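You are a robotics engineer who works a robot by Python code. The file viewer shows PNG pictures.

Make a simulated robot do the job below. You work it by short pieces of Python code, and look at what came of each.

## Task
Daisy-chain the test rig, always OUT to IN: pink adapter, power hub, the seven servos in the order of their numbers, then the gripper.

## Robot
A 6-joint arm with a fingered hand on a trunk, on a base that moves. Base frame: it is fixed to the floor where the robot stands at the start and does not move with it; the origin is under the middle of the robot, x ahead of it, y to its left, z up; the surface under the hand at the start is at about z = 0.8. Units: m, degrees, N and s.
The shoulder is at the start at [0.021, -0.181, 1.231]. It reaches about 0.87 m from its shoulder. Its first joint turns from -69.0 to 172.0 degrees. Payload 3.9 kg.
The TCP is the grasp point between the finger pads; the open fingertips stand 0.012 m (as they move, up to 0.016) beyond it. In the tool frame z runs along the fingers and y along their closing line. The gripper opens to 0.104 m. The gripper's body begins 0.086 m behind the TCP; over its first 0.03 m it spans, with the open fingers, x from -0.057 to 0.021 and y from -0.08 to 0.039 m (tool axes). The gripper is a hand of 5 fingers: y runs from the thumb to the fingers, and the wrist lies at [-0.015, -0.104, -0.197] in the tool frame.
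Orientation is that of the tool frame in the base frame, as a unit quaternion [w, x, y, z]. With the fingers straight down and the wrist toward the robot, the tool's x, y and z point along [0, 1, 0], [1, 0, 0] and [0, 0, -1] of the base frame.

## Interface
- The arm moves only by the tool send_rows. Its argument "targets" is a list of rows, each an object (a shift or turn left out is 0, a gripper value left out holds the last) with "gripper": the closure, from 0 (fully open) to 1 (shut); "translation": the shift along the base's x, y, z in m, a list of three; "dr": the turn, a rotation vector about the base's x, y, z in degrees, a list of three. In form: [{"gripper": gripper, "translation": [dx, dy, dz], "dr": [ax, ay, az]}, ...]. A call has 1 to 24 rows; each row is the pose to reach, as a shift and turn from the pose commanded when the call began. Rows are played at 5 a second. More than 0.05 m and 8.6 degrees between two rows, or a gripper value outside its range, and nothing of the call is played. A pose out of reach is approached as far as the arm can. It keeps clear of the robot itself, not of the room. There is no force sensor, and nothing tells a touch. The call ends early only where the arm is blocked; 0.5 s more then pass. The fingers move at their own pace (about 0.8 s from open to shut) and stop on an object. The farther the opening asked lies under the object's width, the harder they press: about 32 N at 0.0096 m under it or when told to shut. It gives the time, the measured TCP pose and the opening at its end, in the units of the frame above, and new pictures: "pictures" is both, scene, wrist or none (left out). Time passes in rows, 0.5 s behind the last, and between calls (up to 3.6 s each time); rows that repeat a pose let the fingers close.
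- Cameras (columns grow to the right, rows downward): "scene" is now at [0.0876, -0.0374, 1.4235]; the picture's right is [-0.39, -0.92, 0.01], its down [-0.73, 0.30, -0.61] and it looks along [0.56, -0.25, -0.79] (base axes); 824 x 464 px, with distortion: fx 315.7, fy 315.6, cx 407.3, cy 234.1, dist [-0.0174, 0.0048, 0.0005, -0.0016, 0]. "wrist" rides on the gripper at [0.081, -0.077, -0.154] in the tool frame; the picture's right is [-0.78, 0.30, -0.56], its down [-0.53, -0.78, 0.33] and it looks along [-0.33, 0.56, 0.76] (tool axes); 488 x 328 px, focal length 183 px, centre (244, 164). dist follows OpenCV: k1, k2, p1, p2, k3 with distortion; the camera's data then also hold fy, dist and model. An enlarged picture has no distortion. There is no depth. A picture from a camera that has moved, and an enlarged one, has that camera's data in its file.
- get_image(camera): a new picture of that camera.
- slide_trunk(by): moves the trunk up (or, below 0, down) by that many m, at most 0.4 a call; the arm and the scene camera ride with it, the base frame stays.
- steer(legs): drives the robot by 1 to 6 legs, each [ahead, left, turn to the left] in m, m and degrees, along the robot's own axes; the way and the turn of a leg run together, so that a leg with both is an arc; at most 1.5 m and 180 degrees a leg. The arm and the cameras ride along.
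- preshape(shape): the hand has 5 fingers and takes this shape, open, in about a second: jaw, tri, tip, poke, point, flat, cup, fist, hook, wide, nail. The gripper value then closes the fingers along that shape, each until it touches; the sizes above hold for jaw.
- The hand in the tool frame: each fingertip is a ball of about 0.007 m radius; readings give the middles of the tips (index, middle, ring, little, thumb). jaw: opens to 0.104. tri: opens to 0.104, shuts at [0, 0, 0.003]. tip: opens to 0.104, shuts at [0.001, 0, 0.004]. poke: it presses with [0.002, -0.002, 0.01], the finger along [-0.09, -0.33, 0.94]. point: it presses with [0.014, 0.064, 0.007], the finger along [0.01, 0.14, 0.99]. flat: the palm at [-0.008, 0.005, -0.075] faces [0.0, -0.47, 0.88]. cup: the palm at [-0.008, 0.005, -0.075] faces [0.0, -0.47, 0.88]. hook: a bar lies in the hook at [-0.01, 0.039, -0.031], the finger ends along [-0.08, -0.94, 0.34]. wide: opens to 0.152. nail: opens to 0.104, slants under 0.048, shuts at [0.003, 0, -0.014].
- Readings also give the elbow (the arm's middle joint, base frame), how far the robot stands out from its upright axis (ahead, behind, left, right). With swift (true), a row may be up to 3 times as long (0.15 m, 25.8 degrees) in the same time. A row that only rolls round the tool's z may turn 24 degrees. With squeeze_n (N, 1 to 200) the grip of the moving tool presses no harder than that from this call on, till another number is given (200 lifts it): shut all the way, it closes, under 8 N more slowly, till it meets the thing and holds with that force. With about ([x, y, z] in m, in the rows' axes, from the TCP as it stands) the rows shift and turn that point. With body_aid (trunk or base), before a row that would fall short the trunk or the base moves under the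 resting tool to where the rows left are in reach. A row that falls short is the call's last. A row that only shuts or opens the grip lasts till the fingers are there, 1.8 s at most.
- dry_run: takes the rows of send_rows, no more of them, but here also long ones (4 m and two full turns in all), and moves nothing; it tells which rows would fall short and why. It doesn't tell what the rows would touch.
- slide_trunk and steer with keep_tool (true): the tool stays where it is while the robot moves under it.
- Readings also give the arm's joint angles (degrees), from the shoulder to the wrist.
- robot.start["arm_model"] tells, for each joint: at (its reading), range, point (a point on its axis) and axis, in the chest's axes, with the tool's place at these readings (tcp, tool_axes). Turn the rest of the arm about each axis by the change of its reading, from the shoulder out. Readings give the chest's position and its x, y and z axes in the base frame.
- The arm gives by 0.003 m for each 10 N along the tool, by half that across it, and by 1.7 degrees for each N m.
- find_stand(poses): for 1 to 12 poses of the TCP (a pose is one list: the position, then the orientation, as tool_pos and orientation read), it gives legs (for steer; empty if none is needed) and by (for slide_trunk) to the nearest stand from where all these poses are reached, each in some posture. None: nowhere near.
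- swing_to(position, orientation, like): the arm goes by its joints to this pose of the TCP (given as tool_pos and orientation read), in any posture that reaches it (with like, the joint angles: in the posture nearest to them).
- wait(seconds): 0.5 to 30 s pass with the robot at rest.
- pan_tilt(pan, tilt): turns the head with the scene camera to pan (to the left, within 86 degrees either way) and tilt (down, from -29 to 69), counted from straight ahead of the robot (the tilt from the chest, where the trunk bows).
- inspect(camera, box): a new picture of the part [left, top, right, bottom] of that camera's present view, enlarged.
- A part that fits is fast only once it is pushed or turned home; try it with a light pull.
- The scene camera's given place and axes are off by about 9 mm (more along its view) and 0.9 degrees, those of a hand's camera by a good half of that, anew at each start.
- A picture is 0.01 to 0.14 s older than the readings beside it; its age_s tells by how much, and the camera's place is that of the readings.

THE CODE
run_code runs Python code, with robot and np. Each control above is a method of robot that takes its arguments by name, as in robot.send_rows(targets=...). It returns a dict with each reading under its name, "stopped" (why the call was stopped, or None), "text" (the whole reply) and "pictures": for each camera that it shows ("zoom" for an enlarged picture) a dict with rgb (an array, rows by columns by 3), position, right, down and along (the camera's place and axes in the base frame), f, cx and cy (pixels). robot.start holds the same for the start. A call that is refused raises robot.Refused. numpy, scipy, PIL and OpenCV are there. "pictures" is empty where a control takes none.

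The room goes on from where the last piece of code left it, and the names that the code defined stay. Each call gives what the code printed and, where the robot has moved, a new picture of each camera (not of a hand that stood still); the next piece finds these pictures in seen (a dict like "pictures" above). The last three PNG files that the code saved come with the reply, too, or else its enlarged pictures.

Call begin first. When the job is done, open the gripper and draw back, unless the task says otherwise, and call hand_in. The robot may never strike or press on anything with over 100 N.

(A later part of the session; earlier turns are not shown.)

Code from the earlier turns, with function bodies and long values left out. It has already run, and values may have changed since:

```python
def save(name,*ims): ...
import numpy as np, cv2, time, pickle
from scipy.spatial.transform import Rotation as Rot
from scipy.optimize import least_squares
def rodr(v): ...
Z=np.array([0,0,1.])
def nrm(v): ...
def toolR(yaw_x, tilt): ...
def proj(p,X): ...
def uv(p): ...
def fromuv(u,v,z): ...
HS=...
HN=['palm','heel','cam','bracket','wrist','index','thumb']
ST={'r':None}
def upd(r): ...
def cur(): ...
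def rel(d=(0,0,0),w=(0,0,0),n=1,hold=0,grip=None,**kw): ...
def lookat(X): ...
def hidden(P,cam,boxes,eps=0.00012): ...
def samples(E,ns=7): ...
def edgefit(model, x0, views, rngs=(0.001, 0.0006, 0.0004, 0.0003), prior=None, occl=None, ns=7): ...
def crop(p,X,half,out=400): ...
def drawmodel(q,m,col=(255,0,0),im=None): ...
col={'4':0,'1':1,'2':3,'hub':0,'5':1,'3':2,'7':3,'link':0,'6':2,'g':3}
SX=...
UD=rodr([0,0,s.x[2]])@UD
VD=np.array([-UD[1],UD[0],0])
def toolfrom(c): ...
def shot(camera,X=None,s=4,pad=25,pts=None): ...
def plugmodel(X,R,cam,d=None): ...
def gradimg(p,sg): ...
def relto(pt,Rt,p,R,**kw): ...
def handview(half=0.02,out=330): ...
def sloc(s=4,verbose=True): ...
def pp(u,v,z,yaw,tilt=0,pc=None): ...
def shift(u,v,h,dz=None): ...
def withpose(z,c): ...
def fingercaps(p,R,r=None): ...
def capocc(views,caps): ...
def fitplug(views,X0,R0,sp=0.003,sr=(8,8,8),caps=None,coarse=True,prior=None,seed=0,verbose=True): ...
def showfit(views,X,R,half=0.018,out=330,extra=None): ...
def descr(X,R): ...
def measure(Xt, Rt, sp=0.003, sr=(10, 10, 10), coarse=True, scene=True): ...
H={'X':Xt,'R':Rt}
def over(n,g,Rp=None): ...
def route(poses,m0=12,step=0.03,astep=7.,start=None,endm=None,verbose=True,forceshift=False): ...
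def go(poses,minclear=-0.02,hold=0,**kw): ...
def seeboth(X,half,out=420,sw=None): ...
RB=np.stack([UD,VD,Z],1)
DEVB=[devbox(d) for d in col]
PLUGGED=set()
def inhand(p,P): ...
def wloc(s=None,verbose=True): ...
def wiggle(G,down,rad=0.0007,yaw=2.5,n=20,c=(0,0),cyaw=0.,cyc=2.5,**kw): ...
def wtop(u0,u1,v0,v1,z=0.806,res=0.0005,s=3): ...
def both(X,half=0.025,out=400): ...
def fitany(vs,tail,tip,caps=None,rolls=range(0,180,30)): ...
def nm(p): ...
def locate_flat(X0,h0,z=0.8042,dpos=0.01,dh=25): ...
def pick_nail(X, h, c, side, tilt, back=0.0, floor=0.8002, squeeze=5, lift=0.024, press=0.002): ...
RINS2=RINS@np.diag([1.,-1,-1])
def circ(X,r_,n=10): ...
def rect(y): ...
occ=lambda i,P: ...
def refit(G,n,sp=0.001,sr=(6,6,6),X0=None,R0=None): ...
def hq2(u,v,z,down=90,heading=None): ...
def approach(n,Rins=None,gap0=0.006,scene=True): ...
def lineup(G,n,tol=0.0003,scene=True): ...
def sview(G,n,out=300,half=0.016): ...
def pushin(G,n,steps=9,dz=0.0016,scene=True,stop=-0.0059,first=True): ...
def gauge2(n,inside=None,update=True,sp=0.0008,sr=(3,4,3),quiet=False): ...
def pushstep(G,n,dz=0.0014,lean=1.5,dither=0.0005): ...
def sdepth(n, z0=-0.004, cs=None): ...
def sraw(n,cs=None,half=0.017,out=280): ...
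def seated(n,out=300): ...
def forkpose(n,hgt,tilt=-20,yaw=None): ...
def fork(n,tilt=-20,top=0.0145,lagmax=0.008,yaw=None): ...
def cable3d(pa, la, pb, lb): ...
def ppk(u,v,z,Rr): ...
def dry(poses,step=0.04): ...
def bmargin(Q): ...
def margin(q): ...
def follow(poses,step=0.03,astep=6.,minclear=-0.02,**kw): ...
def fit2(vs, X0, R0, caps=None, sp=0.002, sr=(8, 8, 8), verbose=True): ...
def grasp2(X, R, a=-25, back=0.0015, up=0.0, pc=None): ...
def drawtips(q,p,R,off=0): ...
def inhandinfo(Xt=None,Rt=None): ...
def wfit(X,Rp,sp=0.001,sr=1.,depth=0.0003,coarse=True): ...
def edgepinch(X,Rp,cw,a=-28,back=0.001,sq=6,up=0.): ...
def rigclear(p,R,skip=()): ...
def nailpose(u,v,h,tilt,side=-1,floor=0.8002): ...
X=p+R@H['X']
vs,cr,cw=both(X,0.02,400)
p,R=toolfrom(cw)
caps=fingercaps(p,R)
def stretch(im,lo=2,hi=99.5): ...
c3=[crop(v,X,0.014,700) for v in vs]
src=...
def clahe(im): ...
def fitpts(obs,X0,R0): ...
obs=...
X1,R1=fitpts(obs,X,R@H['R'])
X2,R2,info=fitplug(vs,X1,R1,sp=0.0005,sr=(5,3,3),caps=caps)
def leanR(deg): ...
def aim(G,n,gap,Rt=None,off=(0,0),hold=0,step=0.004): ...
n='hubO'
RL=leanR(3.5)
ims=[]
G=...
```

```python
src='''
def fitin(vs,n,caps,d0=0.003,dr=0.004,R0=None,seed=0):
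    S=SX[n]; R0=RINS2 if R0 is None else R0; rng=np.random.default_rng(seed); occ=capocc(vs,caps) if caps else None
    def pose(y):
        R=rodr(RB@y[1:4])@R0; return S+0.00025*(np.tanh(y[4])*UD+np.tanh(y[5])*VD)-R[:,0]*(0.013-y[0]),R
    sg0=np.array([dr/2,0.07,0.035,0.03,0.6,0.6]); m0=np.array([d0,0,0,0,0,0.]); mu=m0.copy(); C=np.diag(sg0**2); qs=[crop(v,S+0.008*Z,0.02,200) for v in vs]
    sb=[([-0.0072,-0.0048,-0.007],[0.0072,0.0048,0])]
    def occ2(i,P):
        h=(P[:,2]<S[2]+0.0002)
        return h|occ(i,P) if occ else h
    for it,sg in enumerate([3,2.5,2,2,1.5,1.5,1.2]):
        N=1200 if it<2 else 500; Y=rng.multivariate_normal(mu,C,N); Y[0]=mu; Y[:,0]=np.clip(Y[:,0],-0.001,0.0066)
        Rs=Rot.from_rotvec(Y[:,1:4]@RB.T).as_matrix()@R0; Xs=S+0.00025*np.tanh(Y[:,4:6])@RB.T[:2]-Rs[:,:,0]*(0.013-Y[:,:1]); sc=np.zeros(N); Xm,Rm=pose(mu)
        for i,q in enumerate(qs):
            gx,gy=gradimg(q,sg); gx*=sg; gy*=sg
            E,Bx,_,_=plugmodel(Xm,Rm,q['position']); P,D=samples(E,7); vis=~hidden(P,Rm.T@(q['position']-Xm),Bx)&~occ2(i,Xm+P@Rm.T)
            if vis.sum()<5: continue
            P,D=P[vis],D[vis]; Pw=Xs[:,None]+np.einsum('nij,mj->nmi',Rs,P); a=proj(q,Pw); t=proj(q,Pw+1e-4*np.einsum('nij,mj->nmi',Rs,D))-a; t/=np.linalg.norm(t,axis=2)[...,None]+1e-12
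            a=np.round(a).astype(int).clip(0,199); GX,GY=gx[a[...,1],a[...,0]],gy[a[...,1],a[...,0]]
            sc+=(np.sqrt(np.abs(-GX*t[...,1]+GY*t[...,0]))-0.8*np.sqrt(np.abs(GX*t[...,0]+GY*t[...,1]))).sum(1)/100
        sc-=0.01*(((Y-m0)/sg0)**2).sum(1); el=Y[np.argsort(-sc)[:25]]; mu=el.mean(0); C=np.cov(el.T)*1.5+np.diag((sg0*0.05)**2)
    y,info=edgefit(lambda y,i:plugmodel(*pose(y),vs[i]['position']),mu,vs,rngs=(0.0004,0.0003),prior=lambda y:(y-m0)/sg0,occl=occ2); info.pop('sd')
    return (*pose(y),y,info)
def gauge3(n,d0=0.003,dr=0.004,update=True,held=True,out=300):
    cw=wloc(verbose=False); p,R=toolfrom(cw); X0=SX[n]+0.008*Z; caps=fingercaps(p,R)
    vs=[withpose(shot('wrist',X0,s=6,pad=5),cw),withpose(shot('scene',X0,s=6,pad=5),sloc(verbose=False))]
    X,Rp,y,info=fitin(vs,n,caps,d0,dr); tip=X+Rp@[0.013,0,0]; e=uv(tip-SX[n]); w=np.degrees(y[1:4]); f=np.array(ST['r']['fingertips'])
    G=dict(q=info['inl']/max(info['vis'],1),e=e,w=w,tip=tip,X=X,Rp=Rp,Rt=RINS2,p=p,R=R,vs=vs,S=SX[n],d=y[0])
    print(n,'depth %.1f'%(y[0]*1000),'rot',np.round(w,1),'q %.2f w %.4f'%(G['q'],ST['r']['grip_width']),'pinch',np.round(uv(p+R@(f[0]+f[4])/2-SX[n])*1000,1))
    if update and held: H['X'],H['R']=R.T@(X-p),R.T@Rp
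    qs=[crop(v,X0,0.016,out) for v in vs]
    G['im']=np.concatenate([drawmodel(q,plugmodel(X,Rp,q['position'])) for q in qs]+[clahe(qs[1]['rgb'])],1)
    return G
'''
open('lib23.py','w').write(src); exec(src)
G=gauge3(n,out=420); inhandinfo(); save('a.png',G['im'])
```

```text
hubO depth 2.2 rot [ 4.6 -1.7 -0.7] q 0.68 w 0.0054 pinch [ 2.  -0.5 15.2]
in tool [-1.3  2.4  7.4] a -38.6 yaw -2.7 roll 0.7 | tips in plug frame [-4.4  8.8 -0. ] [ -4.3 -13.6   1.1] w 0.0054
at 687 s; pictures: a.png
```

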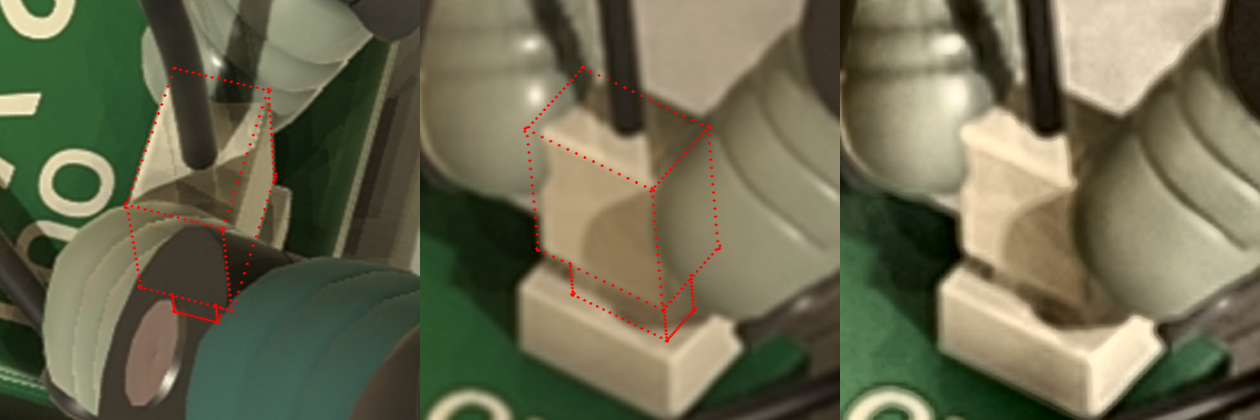

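```python
ims=[]
for k in range(3):
    z0=G['p'][2]; rel((-0.0006*UD+0.0003*VD)*(k==0)-0.0017*Z,n=2); G=gauge3(n,d0=min(G['d']+0.0012,0.005)); H['lag']+=0.0017-(z0-G['p'][2]); print('   lag %.1f'%(H['lag']*1000)); inhandinfo(); ims.append(G['im'])
    if H['lag']>0.005 or np.abs(G['w']).max()>8: break
save('a.png',np.concatenate(ims,0))
```

```text
hubO depth 2.9 rot [ 4.3 -2.5 -1. ] q 0.65 w 0.0055 pinch [ 1.6 -0.2 14.2]
   lag 2.3
in tool [-1.   2.1  7.3] a -38.4 yaw -3.5 roll 0.5 | tips in plug frame [-4.2  9.   0.1] [ -3.8 -13.4   1.3] w 0.0055
hubO depth 3.3 rot [ 4.9 -0.6 -1.4] q 0.56 w 0.0054 pinch [ 1.7 -0.2 13.5]
   lag 3.3
in tool [-0.7  2.   7.1] a -38.9 yaw -1.7 roll 0.0 | tips in plug frame [-3.6  9.3  0.1] [ -3.9 -13.1   1.5] w 0.0054
hubO depth 4.0 rot [ 7.6  4.1 -0.7] q 0.62 w 0.0064 pinch [ 3.  -1.2 12.9]
   lag 4.0
in tool [-0.6  1.1  6.8] a -41.6 yaw 3.1 roll 0.5 | tips in plug frame [-3.2  9.  -0. ] [ -5.1 -13.1   1.1] w 0.0064
at 689 s; pictures: scene, wrist, a.png
```

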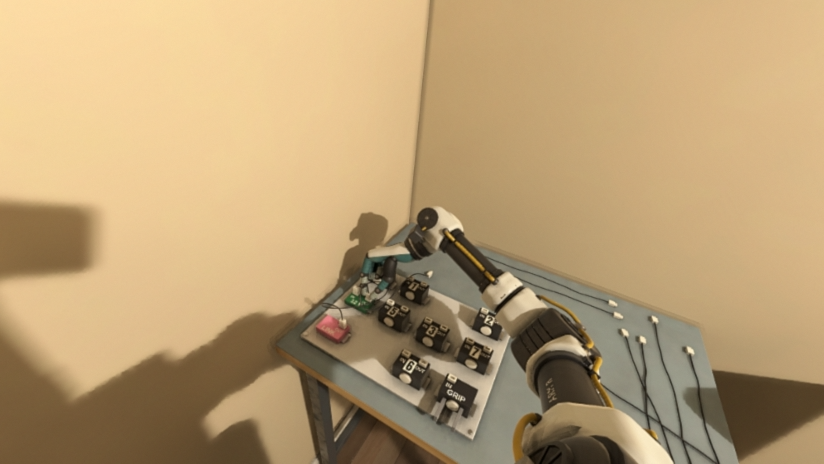

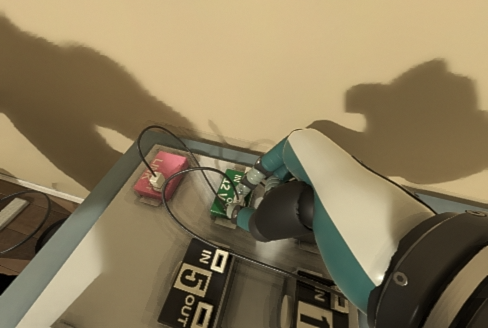

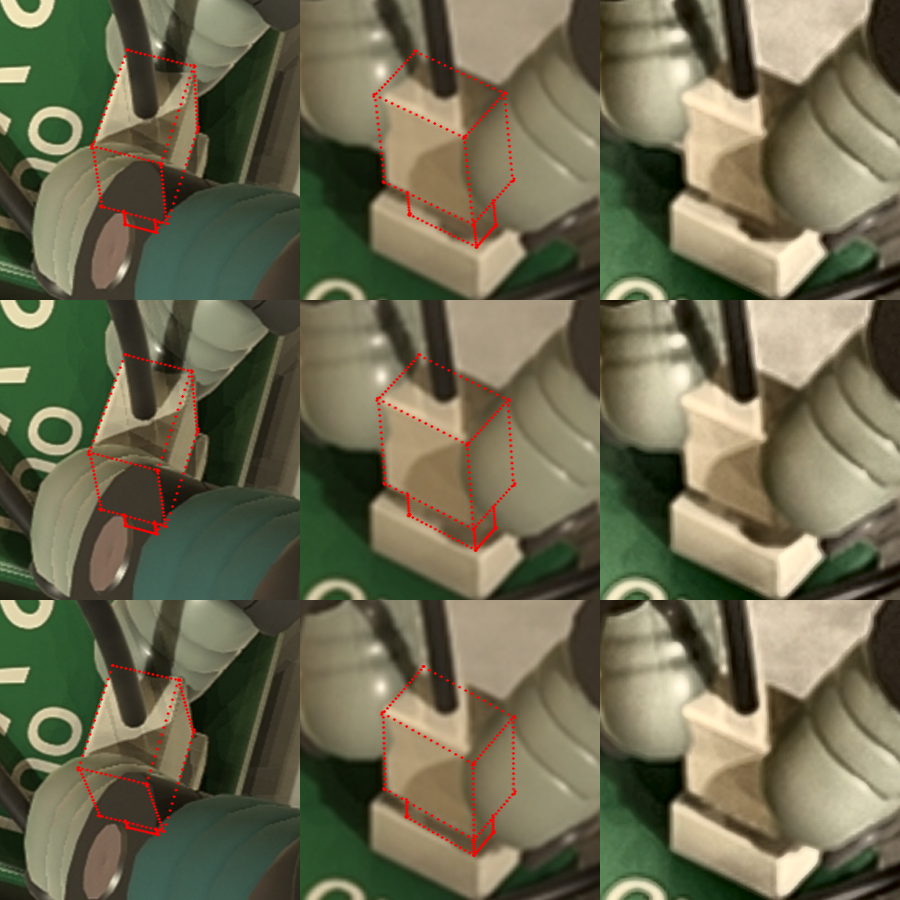

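```python
rel(0.0035*Z+0.0006*VD-0.0005*UD,n=2); r=rel(0.001*UD,grip=0.84,hold=3); print(r['grip_width'],r['fingertips'][0],r['fingertips'][4])
rel(0.03*Z+0.02*VD,n=5,hold=1)
G=gauge3(n,d0=0.004,held=False,out=400); save('a.png',G['im']); save('b.png',*[c['rgb'] for c in seeboth(SX[n]+0.03*Z+0.03*VD,0.09,500)])
```

```text
0.0136 [0.001, 0.0147, 0.0041] [-0.0002, -0.0169, 0.0033]
hubO depth 3.7 rot [3.8 1.3 0.3] q 0.56 w 0.0136 pinch [ 3.6 21.5 41.7]
at 692 s; pictures: scene, wrist, a.png, b.png
```

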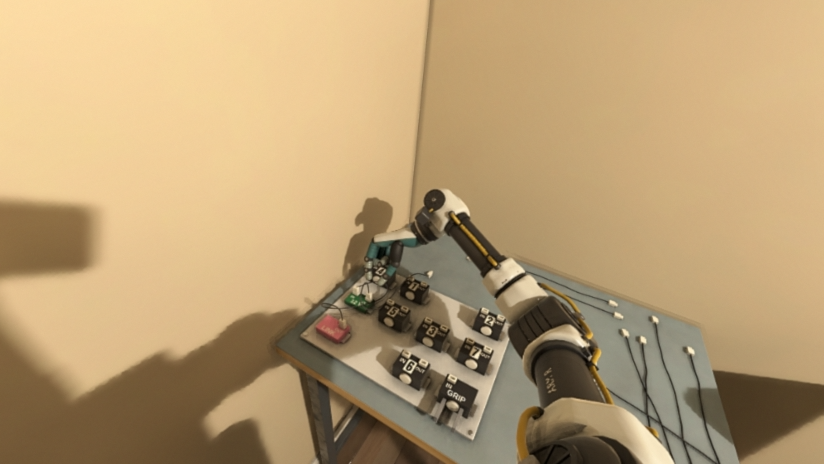

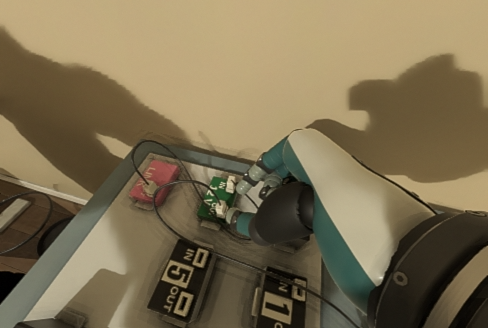

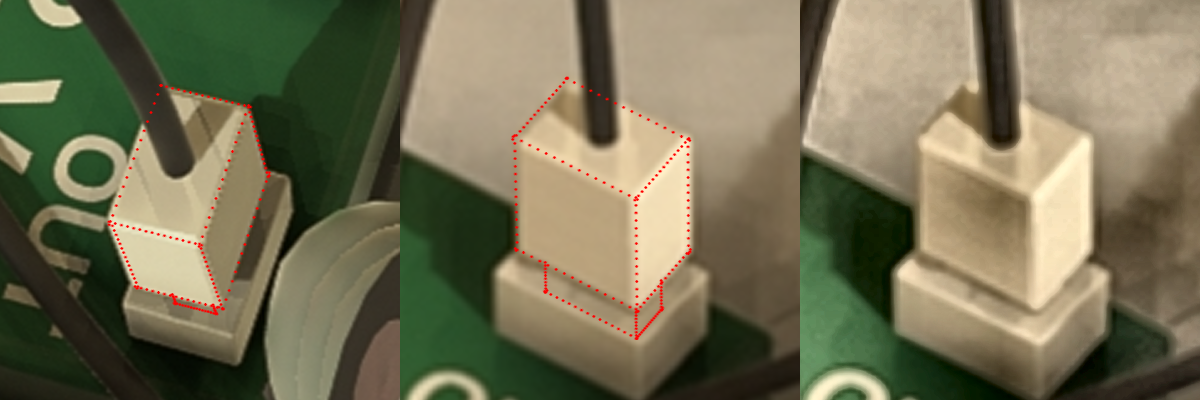

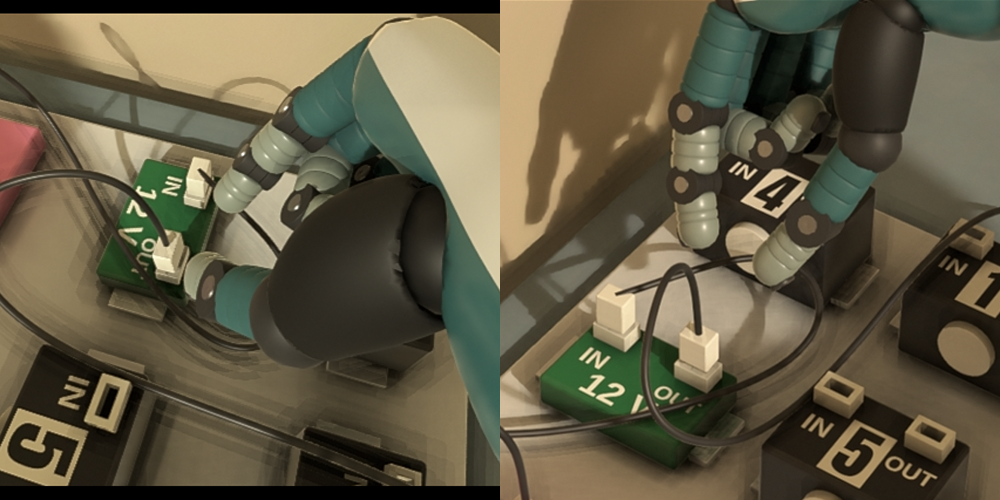

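```python
src='''
def setshape(s,g):
    upd(robot.preshape(shape=s)); r=rel(grip=g,hold=5,squeeze_n=5); return r
def presshome(n,tilt=-20,yaw=None):
    # from about 4 cm above and behind, nail shape
    pt,Rt=forkpose(n,0.03,tilt,yaw); back=-nrm(Rt[:,0]*[1,1,0])
    follow([(pt+0.014*back+0.015*Z,Rt),(pt+0.014*back-0.004*Z,Rt)],minclear=-0.04)
    im=fork(n,tilt,yaw=yaw); rel(0.03*Z+0.02*back,n=4,hold=1); PLUGGED.add(n)
    G=gauge3(n,d0=0.0058,dr=0.002,held=False,out=330); return np.concatenate([cv2.resize(im,(330,330)),G['im']],1)
'''
open('lib24.py','w').write(src); exec(src)
pt,Rt=forkpose(n,0.075,-20); follow([(pt+0.02*VD,Rt)]); setshape('nail',0.78)
save('a.png',presshome(n))
```

```text
fork [ 0.2  0.5 18.9] 0.0043
    [-1.  -0.1 16.8] lag 4.3 0.0033
    [-1.1  0.3 14.9] lag 5.4 0.0039
    [-0.9  0.4 13.7] lag 7.2 0.0047
hubO depth 6.0 rot [ 2.3 -1.5 -2.6] q 0.65 w 0.0238 pinch [-1.2 22.9 53.6]
at 709 s; pictures: scene, wrist, a.png
```

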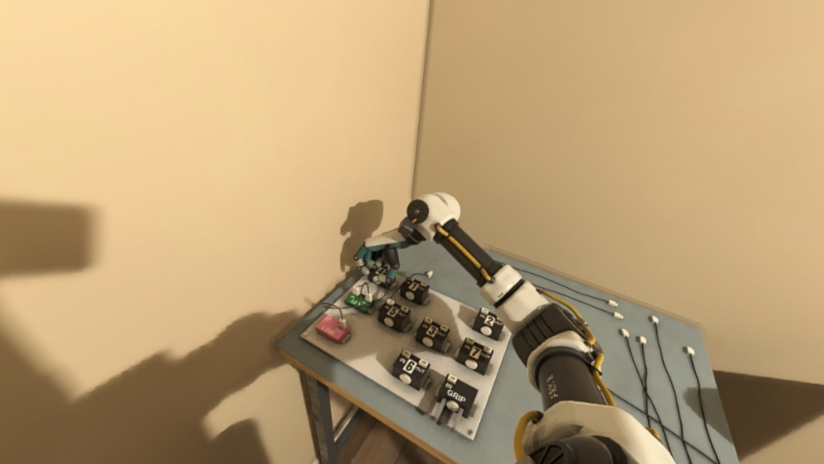

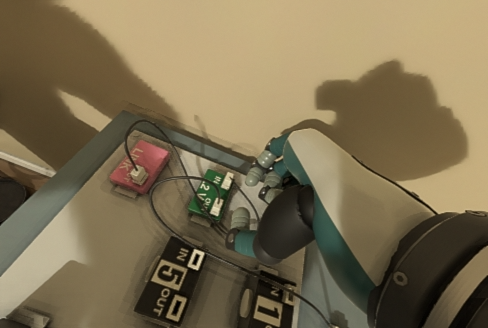

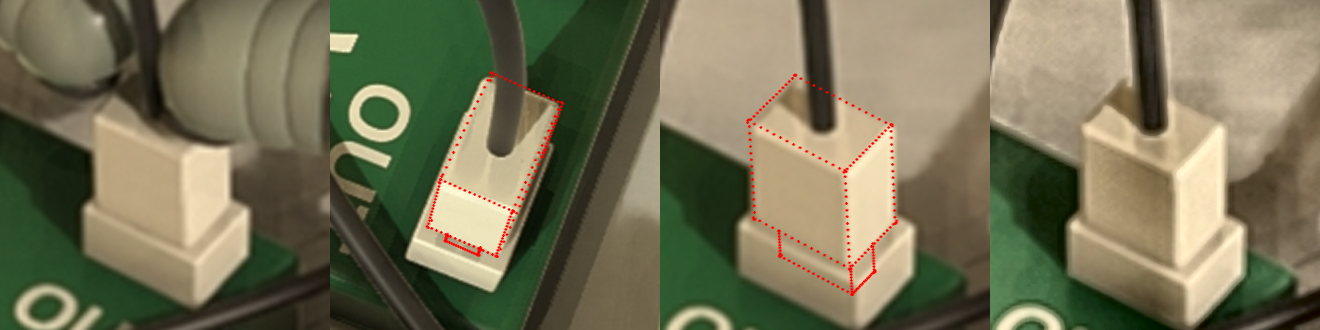

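```python
go([pp(-0.28,0.48,0.97,169,-10),pp(-0.22,0.63,0.95,169,10)],hold=2)
m,tv=wtop(-0.42,0.0,0.36,0.8,res=0.0006); save('a.png',tv,seeboth(fromuv(-0.22,0.55,0.83),0.15,700)[0]['rgb'])
```

```text
route [('move', 0, 10, 22)] end q [26, 73, 0, 78, 79, -68, -29] (0.066, 'thumb-rig')
at 712 s; pictures: scene, wrist, a.png
```

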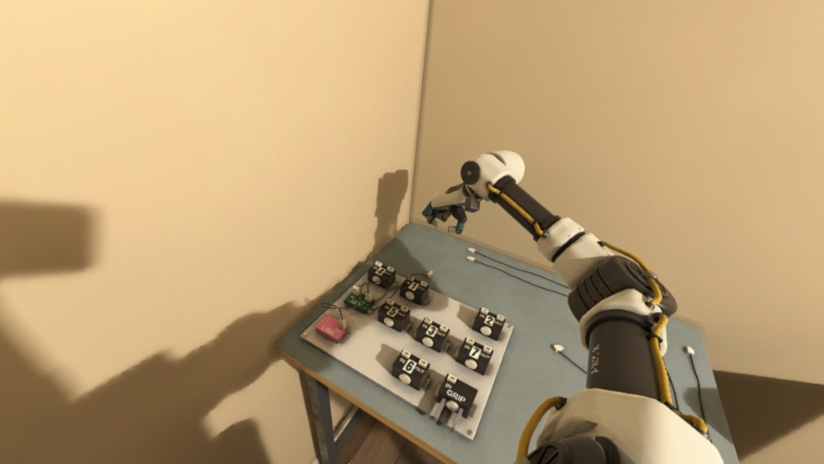

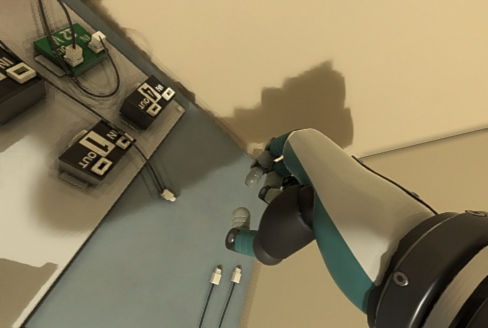

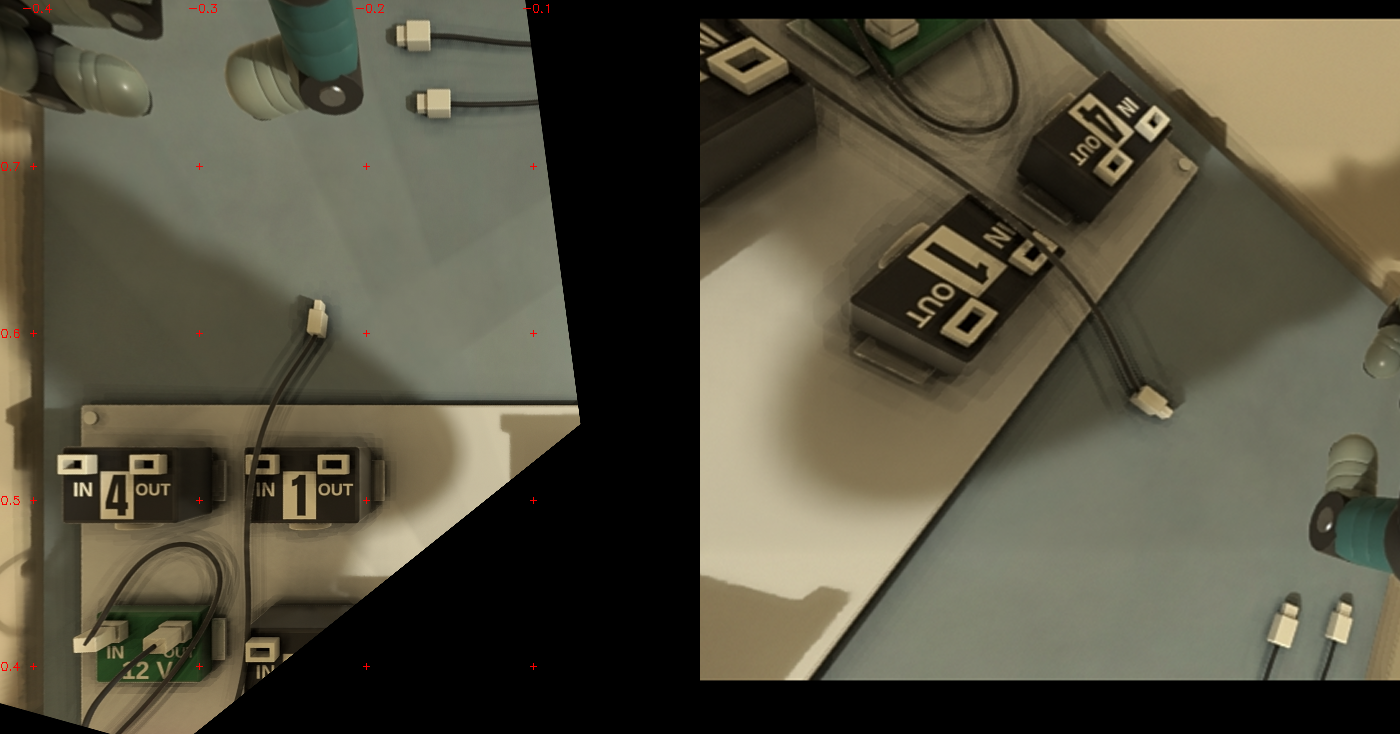

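```python
X=fromuv(-0.229,0.608,0.806); vs,cr,cw=both(X,0.02,400)
X,Rp=fitany(vs,X-0.007*VD,X+0.013*VD); save('a.png',showfit(vs,X,Rp,0.02,400),cr[0]['rgb'],cr[1]['rgb'])
```

```text
loc [(8, 0.14), (27, 0.06)]
plug uv [-229.8  606.3  805.5] heading -17.6 pitchdown 0.0 roll 87.4 {'n': 178, 'vis': 190, 'inl': 170, 'med': 0.16}
at 712 s; pictures: a.png
```

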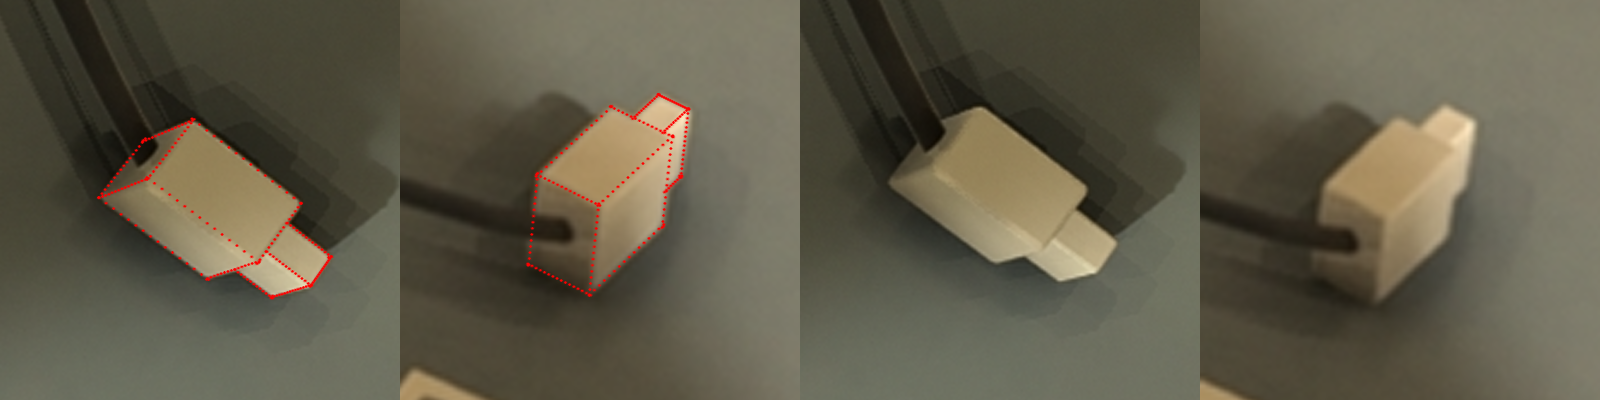

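```python
h=-17.6
for tgt in [(-0.205,0.655,-11),(-0.21,0.66,-11),(-0.215,0.655,-6),(-0.20,0.66,-17)]: print(tgt,rigclear(*nailpose(*tgt,47)))
go([pp(*uv(X)[:2],0.86,h+180,5)],tail=[pp(*uv(X)[:2],0.808,h+180,5),pp(-0.21,0.67,0.808,169,5)],hold=1)
c=wloc(); a=pick_nail(X,h,c,-1,5,floor=0.8002+0.002,press=0.0,lift=0.012); save('a.png',a)
```

```text
(-0.205, 0.655, -11) (0.008, 'cam-board')
(-0.21, 0.66, -11) (0.008, 'cam-board')
(-0.215, 0.655, -6) (0.008, 'cam-board')
(-0.2, 0.66, -17) (0.008, 'cam-board')
route [('move', 0, 4, 18)] end q [46, 55, 0, 40, 67, -69, -59] (0.024, 'thumb-table')
loc wrist {'n': 7, 'ne': 361, 'med': 0.12, 'd': array([-0.8, -2.4,  0.7]), 'rot': 0.26}
down: read-target [ 0.4 -0.5 -0.7]
width [0.0025] 0.0021 [0.0034, 0.0062, -0.0133] [0.0016, -0.0121, -0.0147]
at 719 s; pictures: scene, wrist, a.png
```

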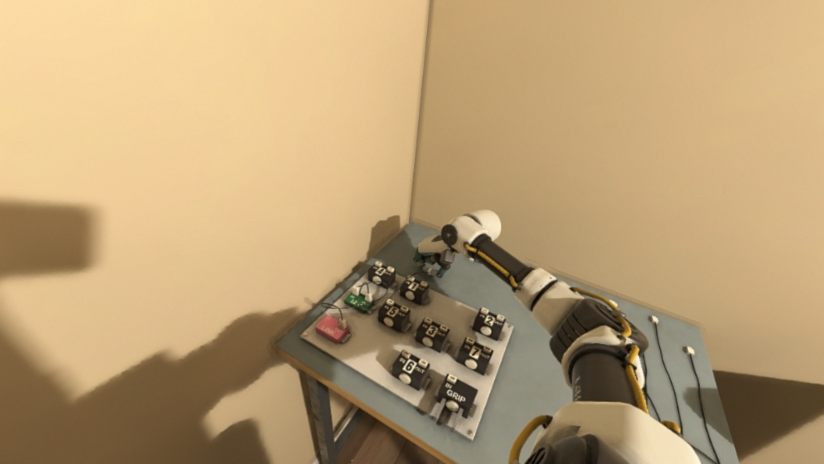

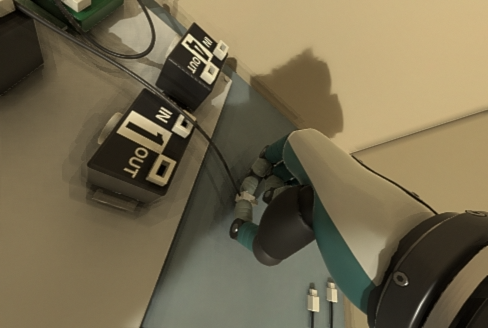

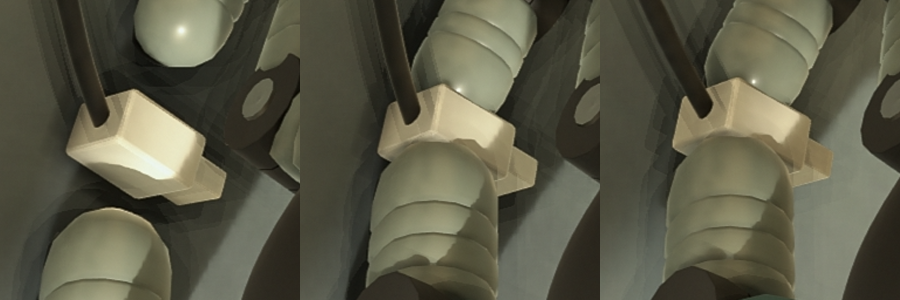

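```python
follow([pp(-0.218,0.668,0.816,170,5),pp(-0.218,0.668,0.8098,170,5)],step=0.012,hold=1,minclear=-0.03)
r=rel(grip=0.72,hold=4); a=handview(0.03,330)
rel(0.004*Z,hold=1); r=rel(0.022*UD,n=5,hold=1); b=handview(0.03,330)
rel(0.03*Z-0.004*UD,n=3,hold=1,grip=0.78)
save('a.png',a,b,seeboth(fromuv(-0.21,0.66,0.805),0.04,330)[0]['rgb'])
```

```text
at 727 s; pictures: scene, wrist, a.png
```

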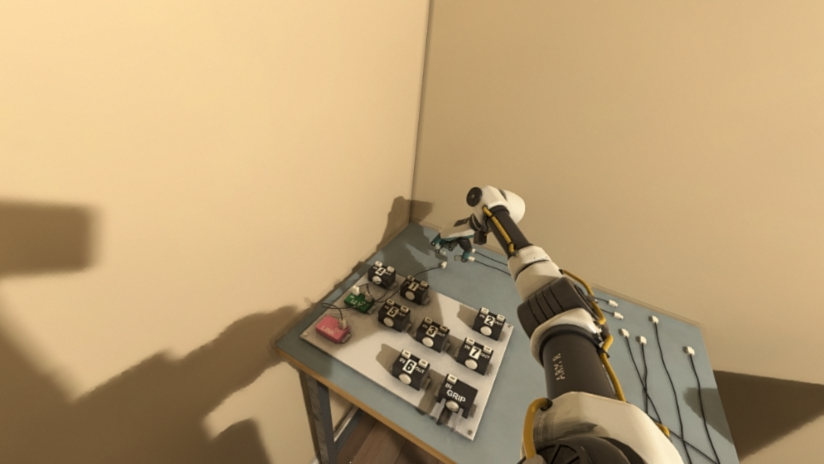

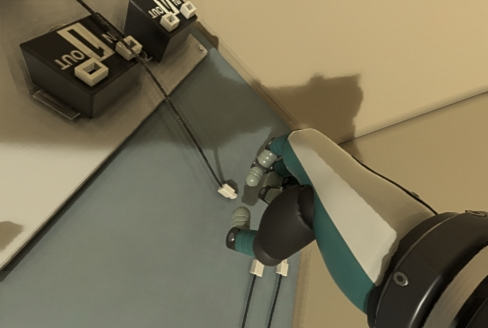

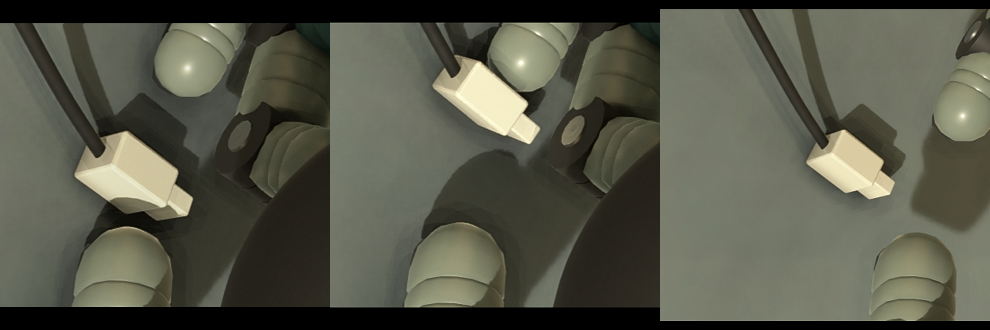

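```python
X=fromuv(-0.213,0.668,0.8055); vs,cr,cw=both(X,0.02,300); X,Rp,info=fitplug(vs,X,Rp,sp=0.004,sr=(5,3,12)); print(descr(X,Rp))
src='''
def topple(X,h,tilt=5,dist=0.013):
    Rt=toolR(h+180,tilt); f=np.array(ST['r']['fingertips'][0]); s=-Rt[:,1]
    p0=np.array([X[0],X[1],0.8145])-0.015*s-Rt@f
    c=wloc(verbose=False); p,R=toolfrom(c); relto(p0+0.012*Z,Rt,p,R,step=0.012); rel(-0.012*Z,n=2,hold=0)
    rel((0.0043+dist)*s,n=5,hold=2); b=handview(0.03,330); rel(0.03*Z-0.004*s,n=3,hold=1); return b
'''
open('lib25.py','w').write(src); exec(src)
h=np.degrees(np.arctan2(Rp[1,0],Rp[0,0])); b=topple(X,h)
X,h,im,c=locate_flat(X+0.011*UD,h); save('a.png',b,im)
```

```text
loc [(12, 0.21), (27, 0.06)]
fit {'n': 181, 'vis': 189, 'inl': 156, 'med': 0.19} shift [-2.65 -0.35 -0.4 ] [0.1 1.9 1.8] sd [0.05 0.09 0.06 0.21 0.16 0.17]
plug uv [-213.7  665.4  805.1] heading -15.6 pitchdown -1.7 roll 86.9
plug [-199.3  660.6  804.2] heading -17.6 {'n': 89, 'vis': 97, 'inl': 72, 'med': 0.31}
at 732 s; pictures: scene, wrist, a.png
```

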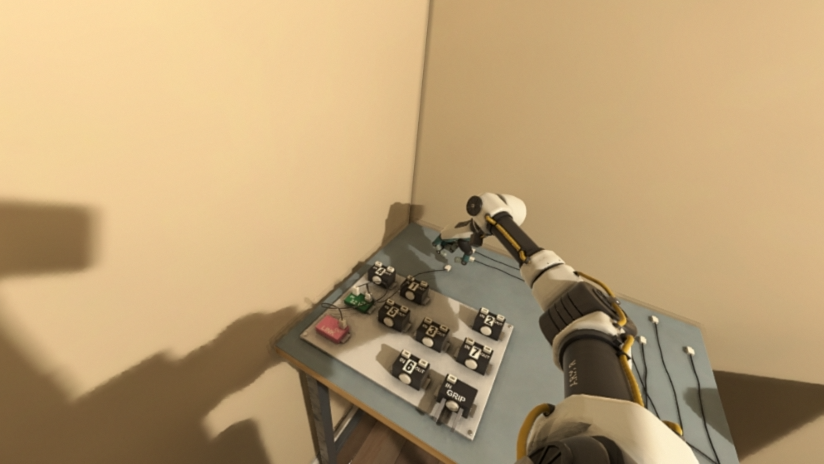

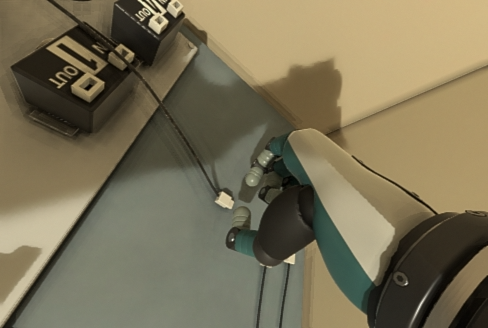

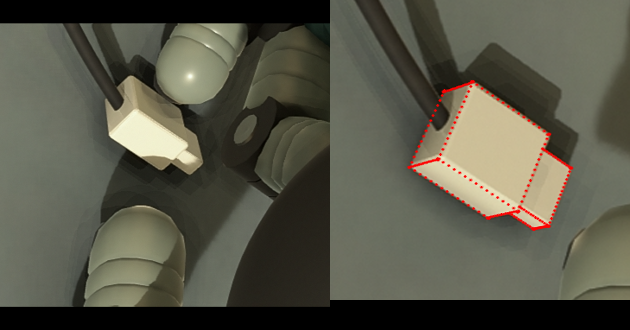

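```python
u_,v_=uv(X)[:2]; PG=nailpose(u_,v_,h,47); print(rigclear(*PG))
go([pp(u_,v_,0.89,h+180,10),(PG[0]+0.07*Z,PG[1])],tail=[PG],endm=25,m0=15,hold=2)
print(dry([PG])[:100])
lookat(X-0.1*VD); X,h,im,c=locate_flat(X,h,dpos=0.004,dh=8); save('a.png',im)
```

```text
(0.008, 'cam-board')
route [('move', 0, 1, 99), ('shift', (0.16, -0.12, 70.0, -0.08)), ('move', 1, 8, 18)] end q [16, 51, 0, 69, 14, -38, -16] (-0.033, 'cam-rig')
Traceback (most recent call last):
  File "code167", line 2, in <module>
    go([pp(u_,v_,0.89,h+180,10),(PG[0]+0.07*Z,PG[1])],tail=[PG],endm=25,m0=15,hold=2)
    ~~^^^^^^^^^^^^^^^^^^^^^^^^^^^^^^^^^^^^^^^^^^^^^^^^^^^^^^^^^^^^^^^^^^^^^^^^^^^^^^^
AssertionError: no route
at 732 s; pictures: none, as the robot has not moved
```

```python
src='''
def clearance(p,R,P):
    C=np.array([p+R@h[:3] for h in HS]+[P[4]]+[P[2]+(P[4]-P[2])*t for t in (0,.25,.5,.75)]+[(P[1]+P[2])/2]); rr=np.r_[HS[:,3],[0.06]*6]; N=HN+['j6']+['fore']*4+['upper']; C=uv(C)
    B=[(d,b[0],b[1]) for d,b in zip(col,DEVB)]+[(n,uv(S)-[0.0072,0.005,0.007],uv(S)+[0.0072,0.005,0.014 if n in PLUGGED else 0]) for n,S in SX.items()]
    B+=[('board',[-0.371,0.28,0.7],[0.011,0.557,0.808]),('jaws',[-0.07,0.255,0.7],[-0.01,0.31,0.84]),('table',[-0.41,0.238,0.7],[0.42,0.82,0.8]),('seat',[0.49,0.05,0],[1.1,0.7,0.71]),('chair',[0.47,0.41,0],[1.0,0.75,1.01]),('lwall',[-1,-1,0],[-0.412,1,3]),('bwall',[-1,0.825,0],[2,2,3])]
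    lo=np.array([b[1] for b in B]); hi=np.array([b[2] for b in B])
    D=np.linalg.norm(np.maximum(np.maximum(lo[None]-C[:,None],C[:,None]-hi[None]),0),axis=2)-rr[:,None]; i,j=np.unravel_index(D.argmin(),D.shape)
    return (round(float(D[i,j]),3),N[i]+'-'+B[j][0])
'''
open('lib26.py','w').write(src); exec(src)
go([pp(u_,v_,0.89,h+180,10),(PG[0]+0.07*Z,PG[1])],tail=[PG],endm=25,m0=15,hold=2,minclear=0.0)
print(dry([PG])[:100])
lookat(X-0.1*VD); X,h,im,c=locate_flat(X,h,dpos=0.004,dh=8); save('a.png',im)
```

```text
route [('move', 0, 1, 99), ('shift', (0.16, -0.12, 70.0, -0.08)), ('move', 1, 8, 18)] end q [16, 51, 0, 69, 14, -38, -16] (0.008, 'cam-board')
stand (0.157, -0.122, 69.9) -0.081 tool moved mm [-0.5  3.1 -1. ] J [47.5, 58.6, 0.0, 46.4, 60.5, -69.6, -44.4]
every row is in reach
fingertips at the last pose, as now bent (base frame): [[0.694, 0.092, 0.809],
plug [-200.   660.2  804.2] heading -17.8 {'n': 75, 'vis': 90, 'inl': 65, 'med': 0.22}
at 738 s; pictures: scene, wrist, a.png
```

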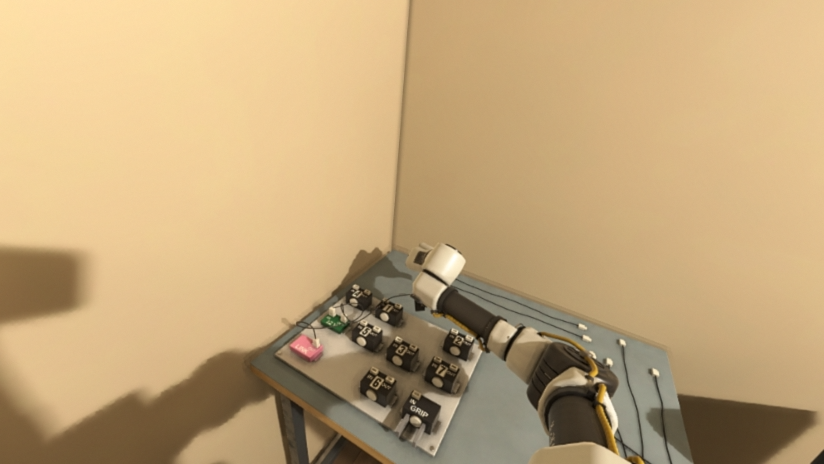

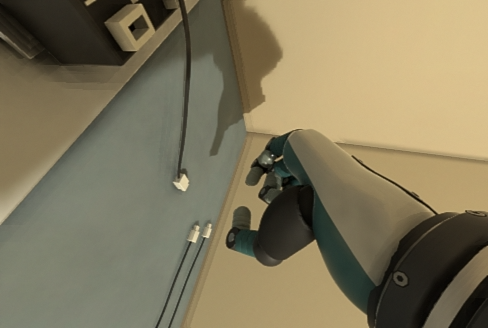

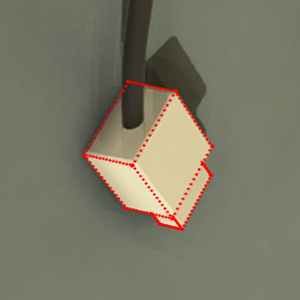

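```python
a=pick_nail(X,h,c,-1,47,back=0.003); save('a.png',a)
n='1I'; W=[pp(-0.22,0.63,0.92,166,35),pp(-0.27,0.55,0.95,169,0),over(n,0.045,RINS2)]
rt=route(W,tail=[over(n,-0.003,RINS2)],endm=25,m0=12); print(rigclear(*over(n,-0.003,RINS2)))
```

```text
down: read-target [-1.8 -0.9 -0.2]
width [0.0092] 0.0076 [0.0041, 0.007, -0.0134] [0.0031, -0.0157, -0.0146]
route [('move', 0, 13, 22), ('shift', (0.12, -0.04, 70.0, -0.08)), ('move', 13, 17, 33)] end q [24, 64, 0, 65, 111, -80, -18] (0.025, 'thumb-1O')
(0.0247, 'thumb-1O')
at 743 s; pictures: scene, wrist, a.png
```

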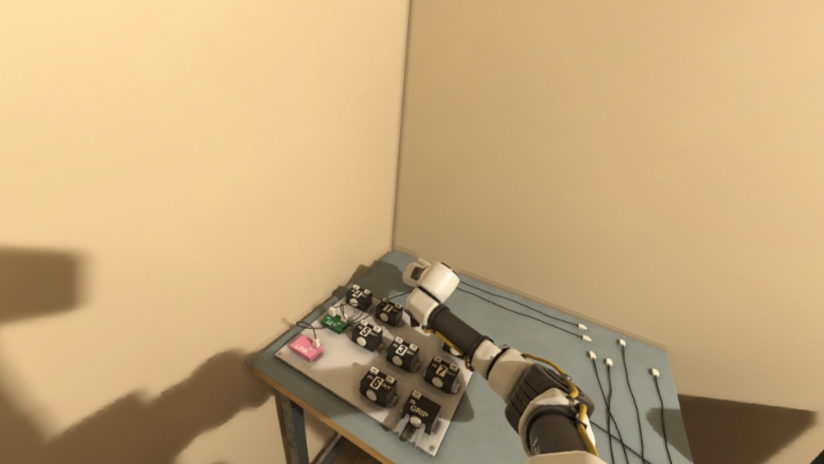

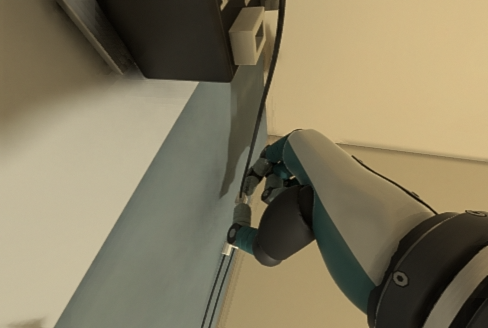

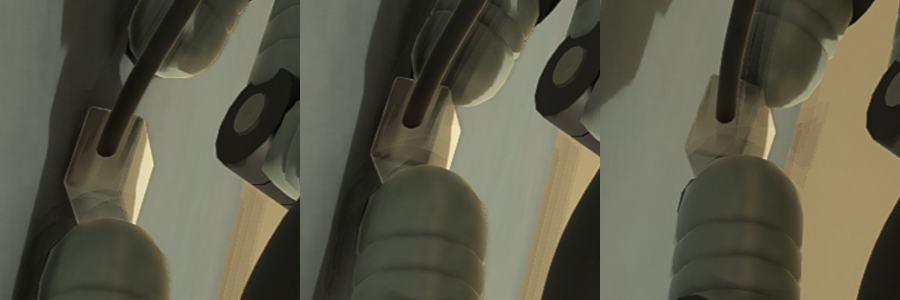

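```python
go([(cur()[0]+0.05*Z,cur()[1])]+W[:2],m0=12); shift(0.07,-0.07,62,-0.08)
go([W[2]],tail=[over(n,-0.003,RINS2)],m0=10,hold=2); lookat(SX[n]+0.08*UD-0.05*VD)
Xt,Rt,vs,X,Rp=measure(H['X'],H['R'],sp=0.002,sr=(8,10,8)); inhandinfo(Xt,Rt)
save('a.png',showfit(vs,X,Rp,0.018,350),clahe(crop(vs[1],X,0.018,350)['rgb'])); save('b.png',*[c['rgb'] for c in seeboth(SX[n]+0.02*Z-0.03*VD,0.11,550)])
```

```text
route [('move', 0, 10, 30)] end q [50, 54, 0, 67, 59, -85, -27] (0.033, 'cam-3I')
stand (0.068, -0.071, 62.2) -0.08 tool moved mm [ 0.7 -4.2  1.5] J [28.2, 64.8, 0.0, 97.6, 73.4, -78.4, -8.5]
route [('move', 0, 7, 21)] end q [38, 54, 0, 57, 99, -93, -22] (0.025, 'thumb-1O')
loc [(36, 0.15), (27, 0.06)]
fit {'n': 101, 'vis': 114, 'inl': 80, 'med': 0.17} shift [ 1.49 -2.72 -2.15] [ 0.6 -2.7  0.9] sd [0.06 0.03 0.03 0.54 0.31 0.2 ]
in tool mm [ 3.91 -2.72 -7.22] a -45.7 yaw 0.9 roll -0.7 w 0.0076
in tool [ 3.9 -2.7 -7.2] a -45.7 yaw 0.9 roll -0.7 | tips in plug frame [-4.3  9.8  4.2] [ -4.8 -12.8   6. ] w 0.0076
at 751 s; pictures: scene, wrist, a.png, b.png
```

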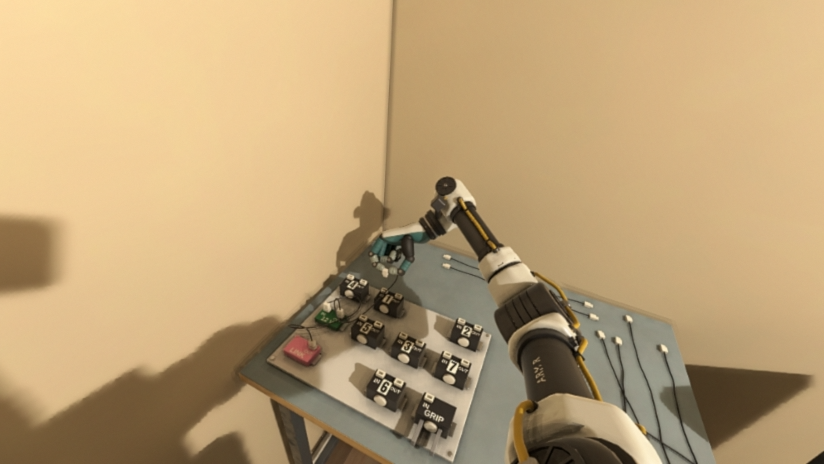

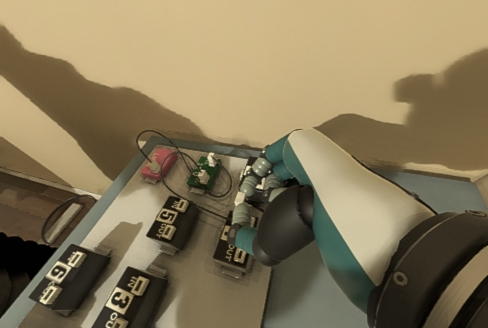

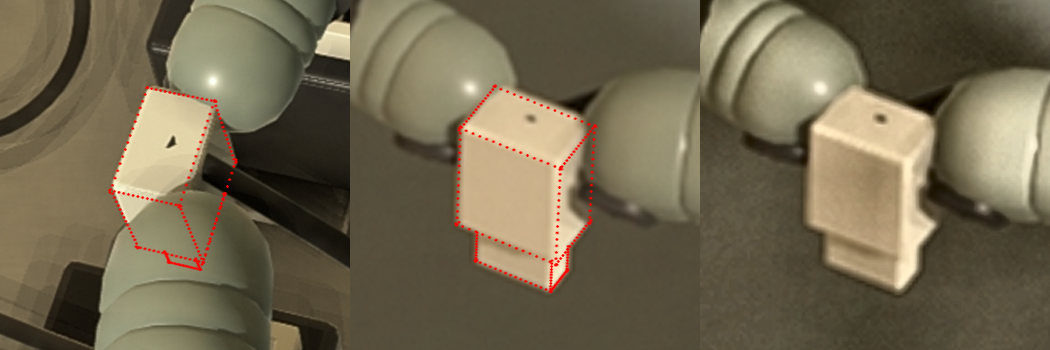

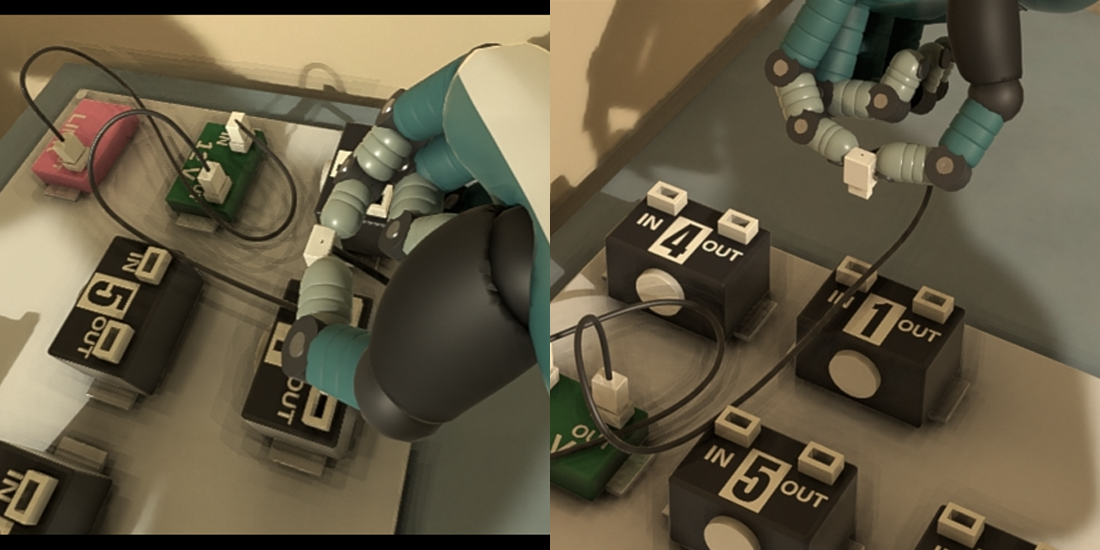

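```python
H['X'],H['R']=Xt,Rt; pt,Rt_=over(n,0.03,RINS2)
follow([(pt+0.02*Z-0.02*UD+0.01*VD,Rt_),(pt+0.012*Z-0.055*UD+0.015*VD,Rt_),(pt-0.055*UD,Rt_)],step=0.015,hold=1,minclear=-0.01)
a=seeboth(SX[n]+0.02*Z-0.01*VD,0.08,450)
save('a.png',*[c['rgb'] for c in a])
```

```text
off target [0.0044 0.0153 0.012 ] [0.1372 0.1778 0.0389] 
Traceback (most recent call last):
  File "code171", line 2, in <module>
    follow([(pt+0.02*Z-0.02*UD+0.01*VD,Rt_),(pt+0.012*Z-0.055*UD+0.015*VD,Rt_),(pt-0.055*UD,Rt_)],step=0.015,hold=1,minclear=-0.01)
    ~~~~~~^^^^^^^^^^^^^^^^^^^^^^^^^^^^^^^^^^^^^^^^^^^^^^^^^^^^^^^^^^^^^^^^^^^^^^^^^^^^^^^^^^^^^^^^^^^^^^^^^^^^^^^^^^^^^^^^^^^^^^^^^
RuntimeError: fell short [71.0, 44.2, 0.0, 26.0, 73.5, -102.9, -30.2]
at 753 s; pictures: scene, wrist
```

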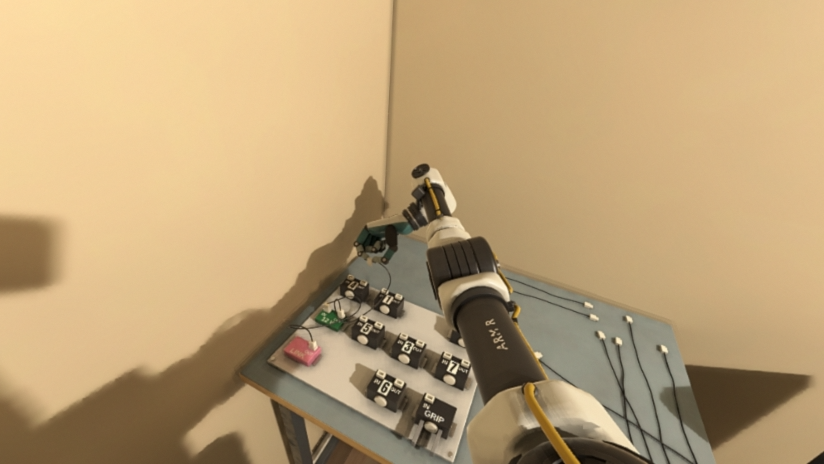

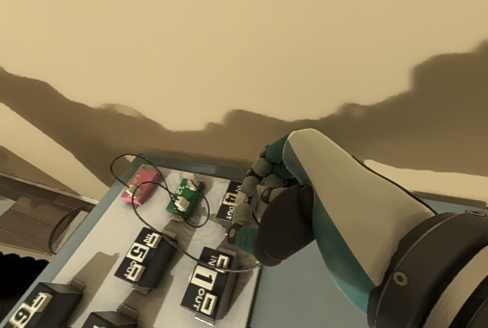

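```python
a=seeboth(SX[n]+0.02*Z+0.0*VD,0.08,600); save('a.png',*[c['rgb'] for c in a]); print(ST['r']['grip_width'])
```

```text
0.0076
at 753 s; pictures: a.png
```

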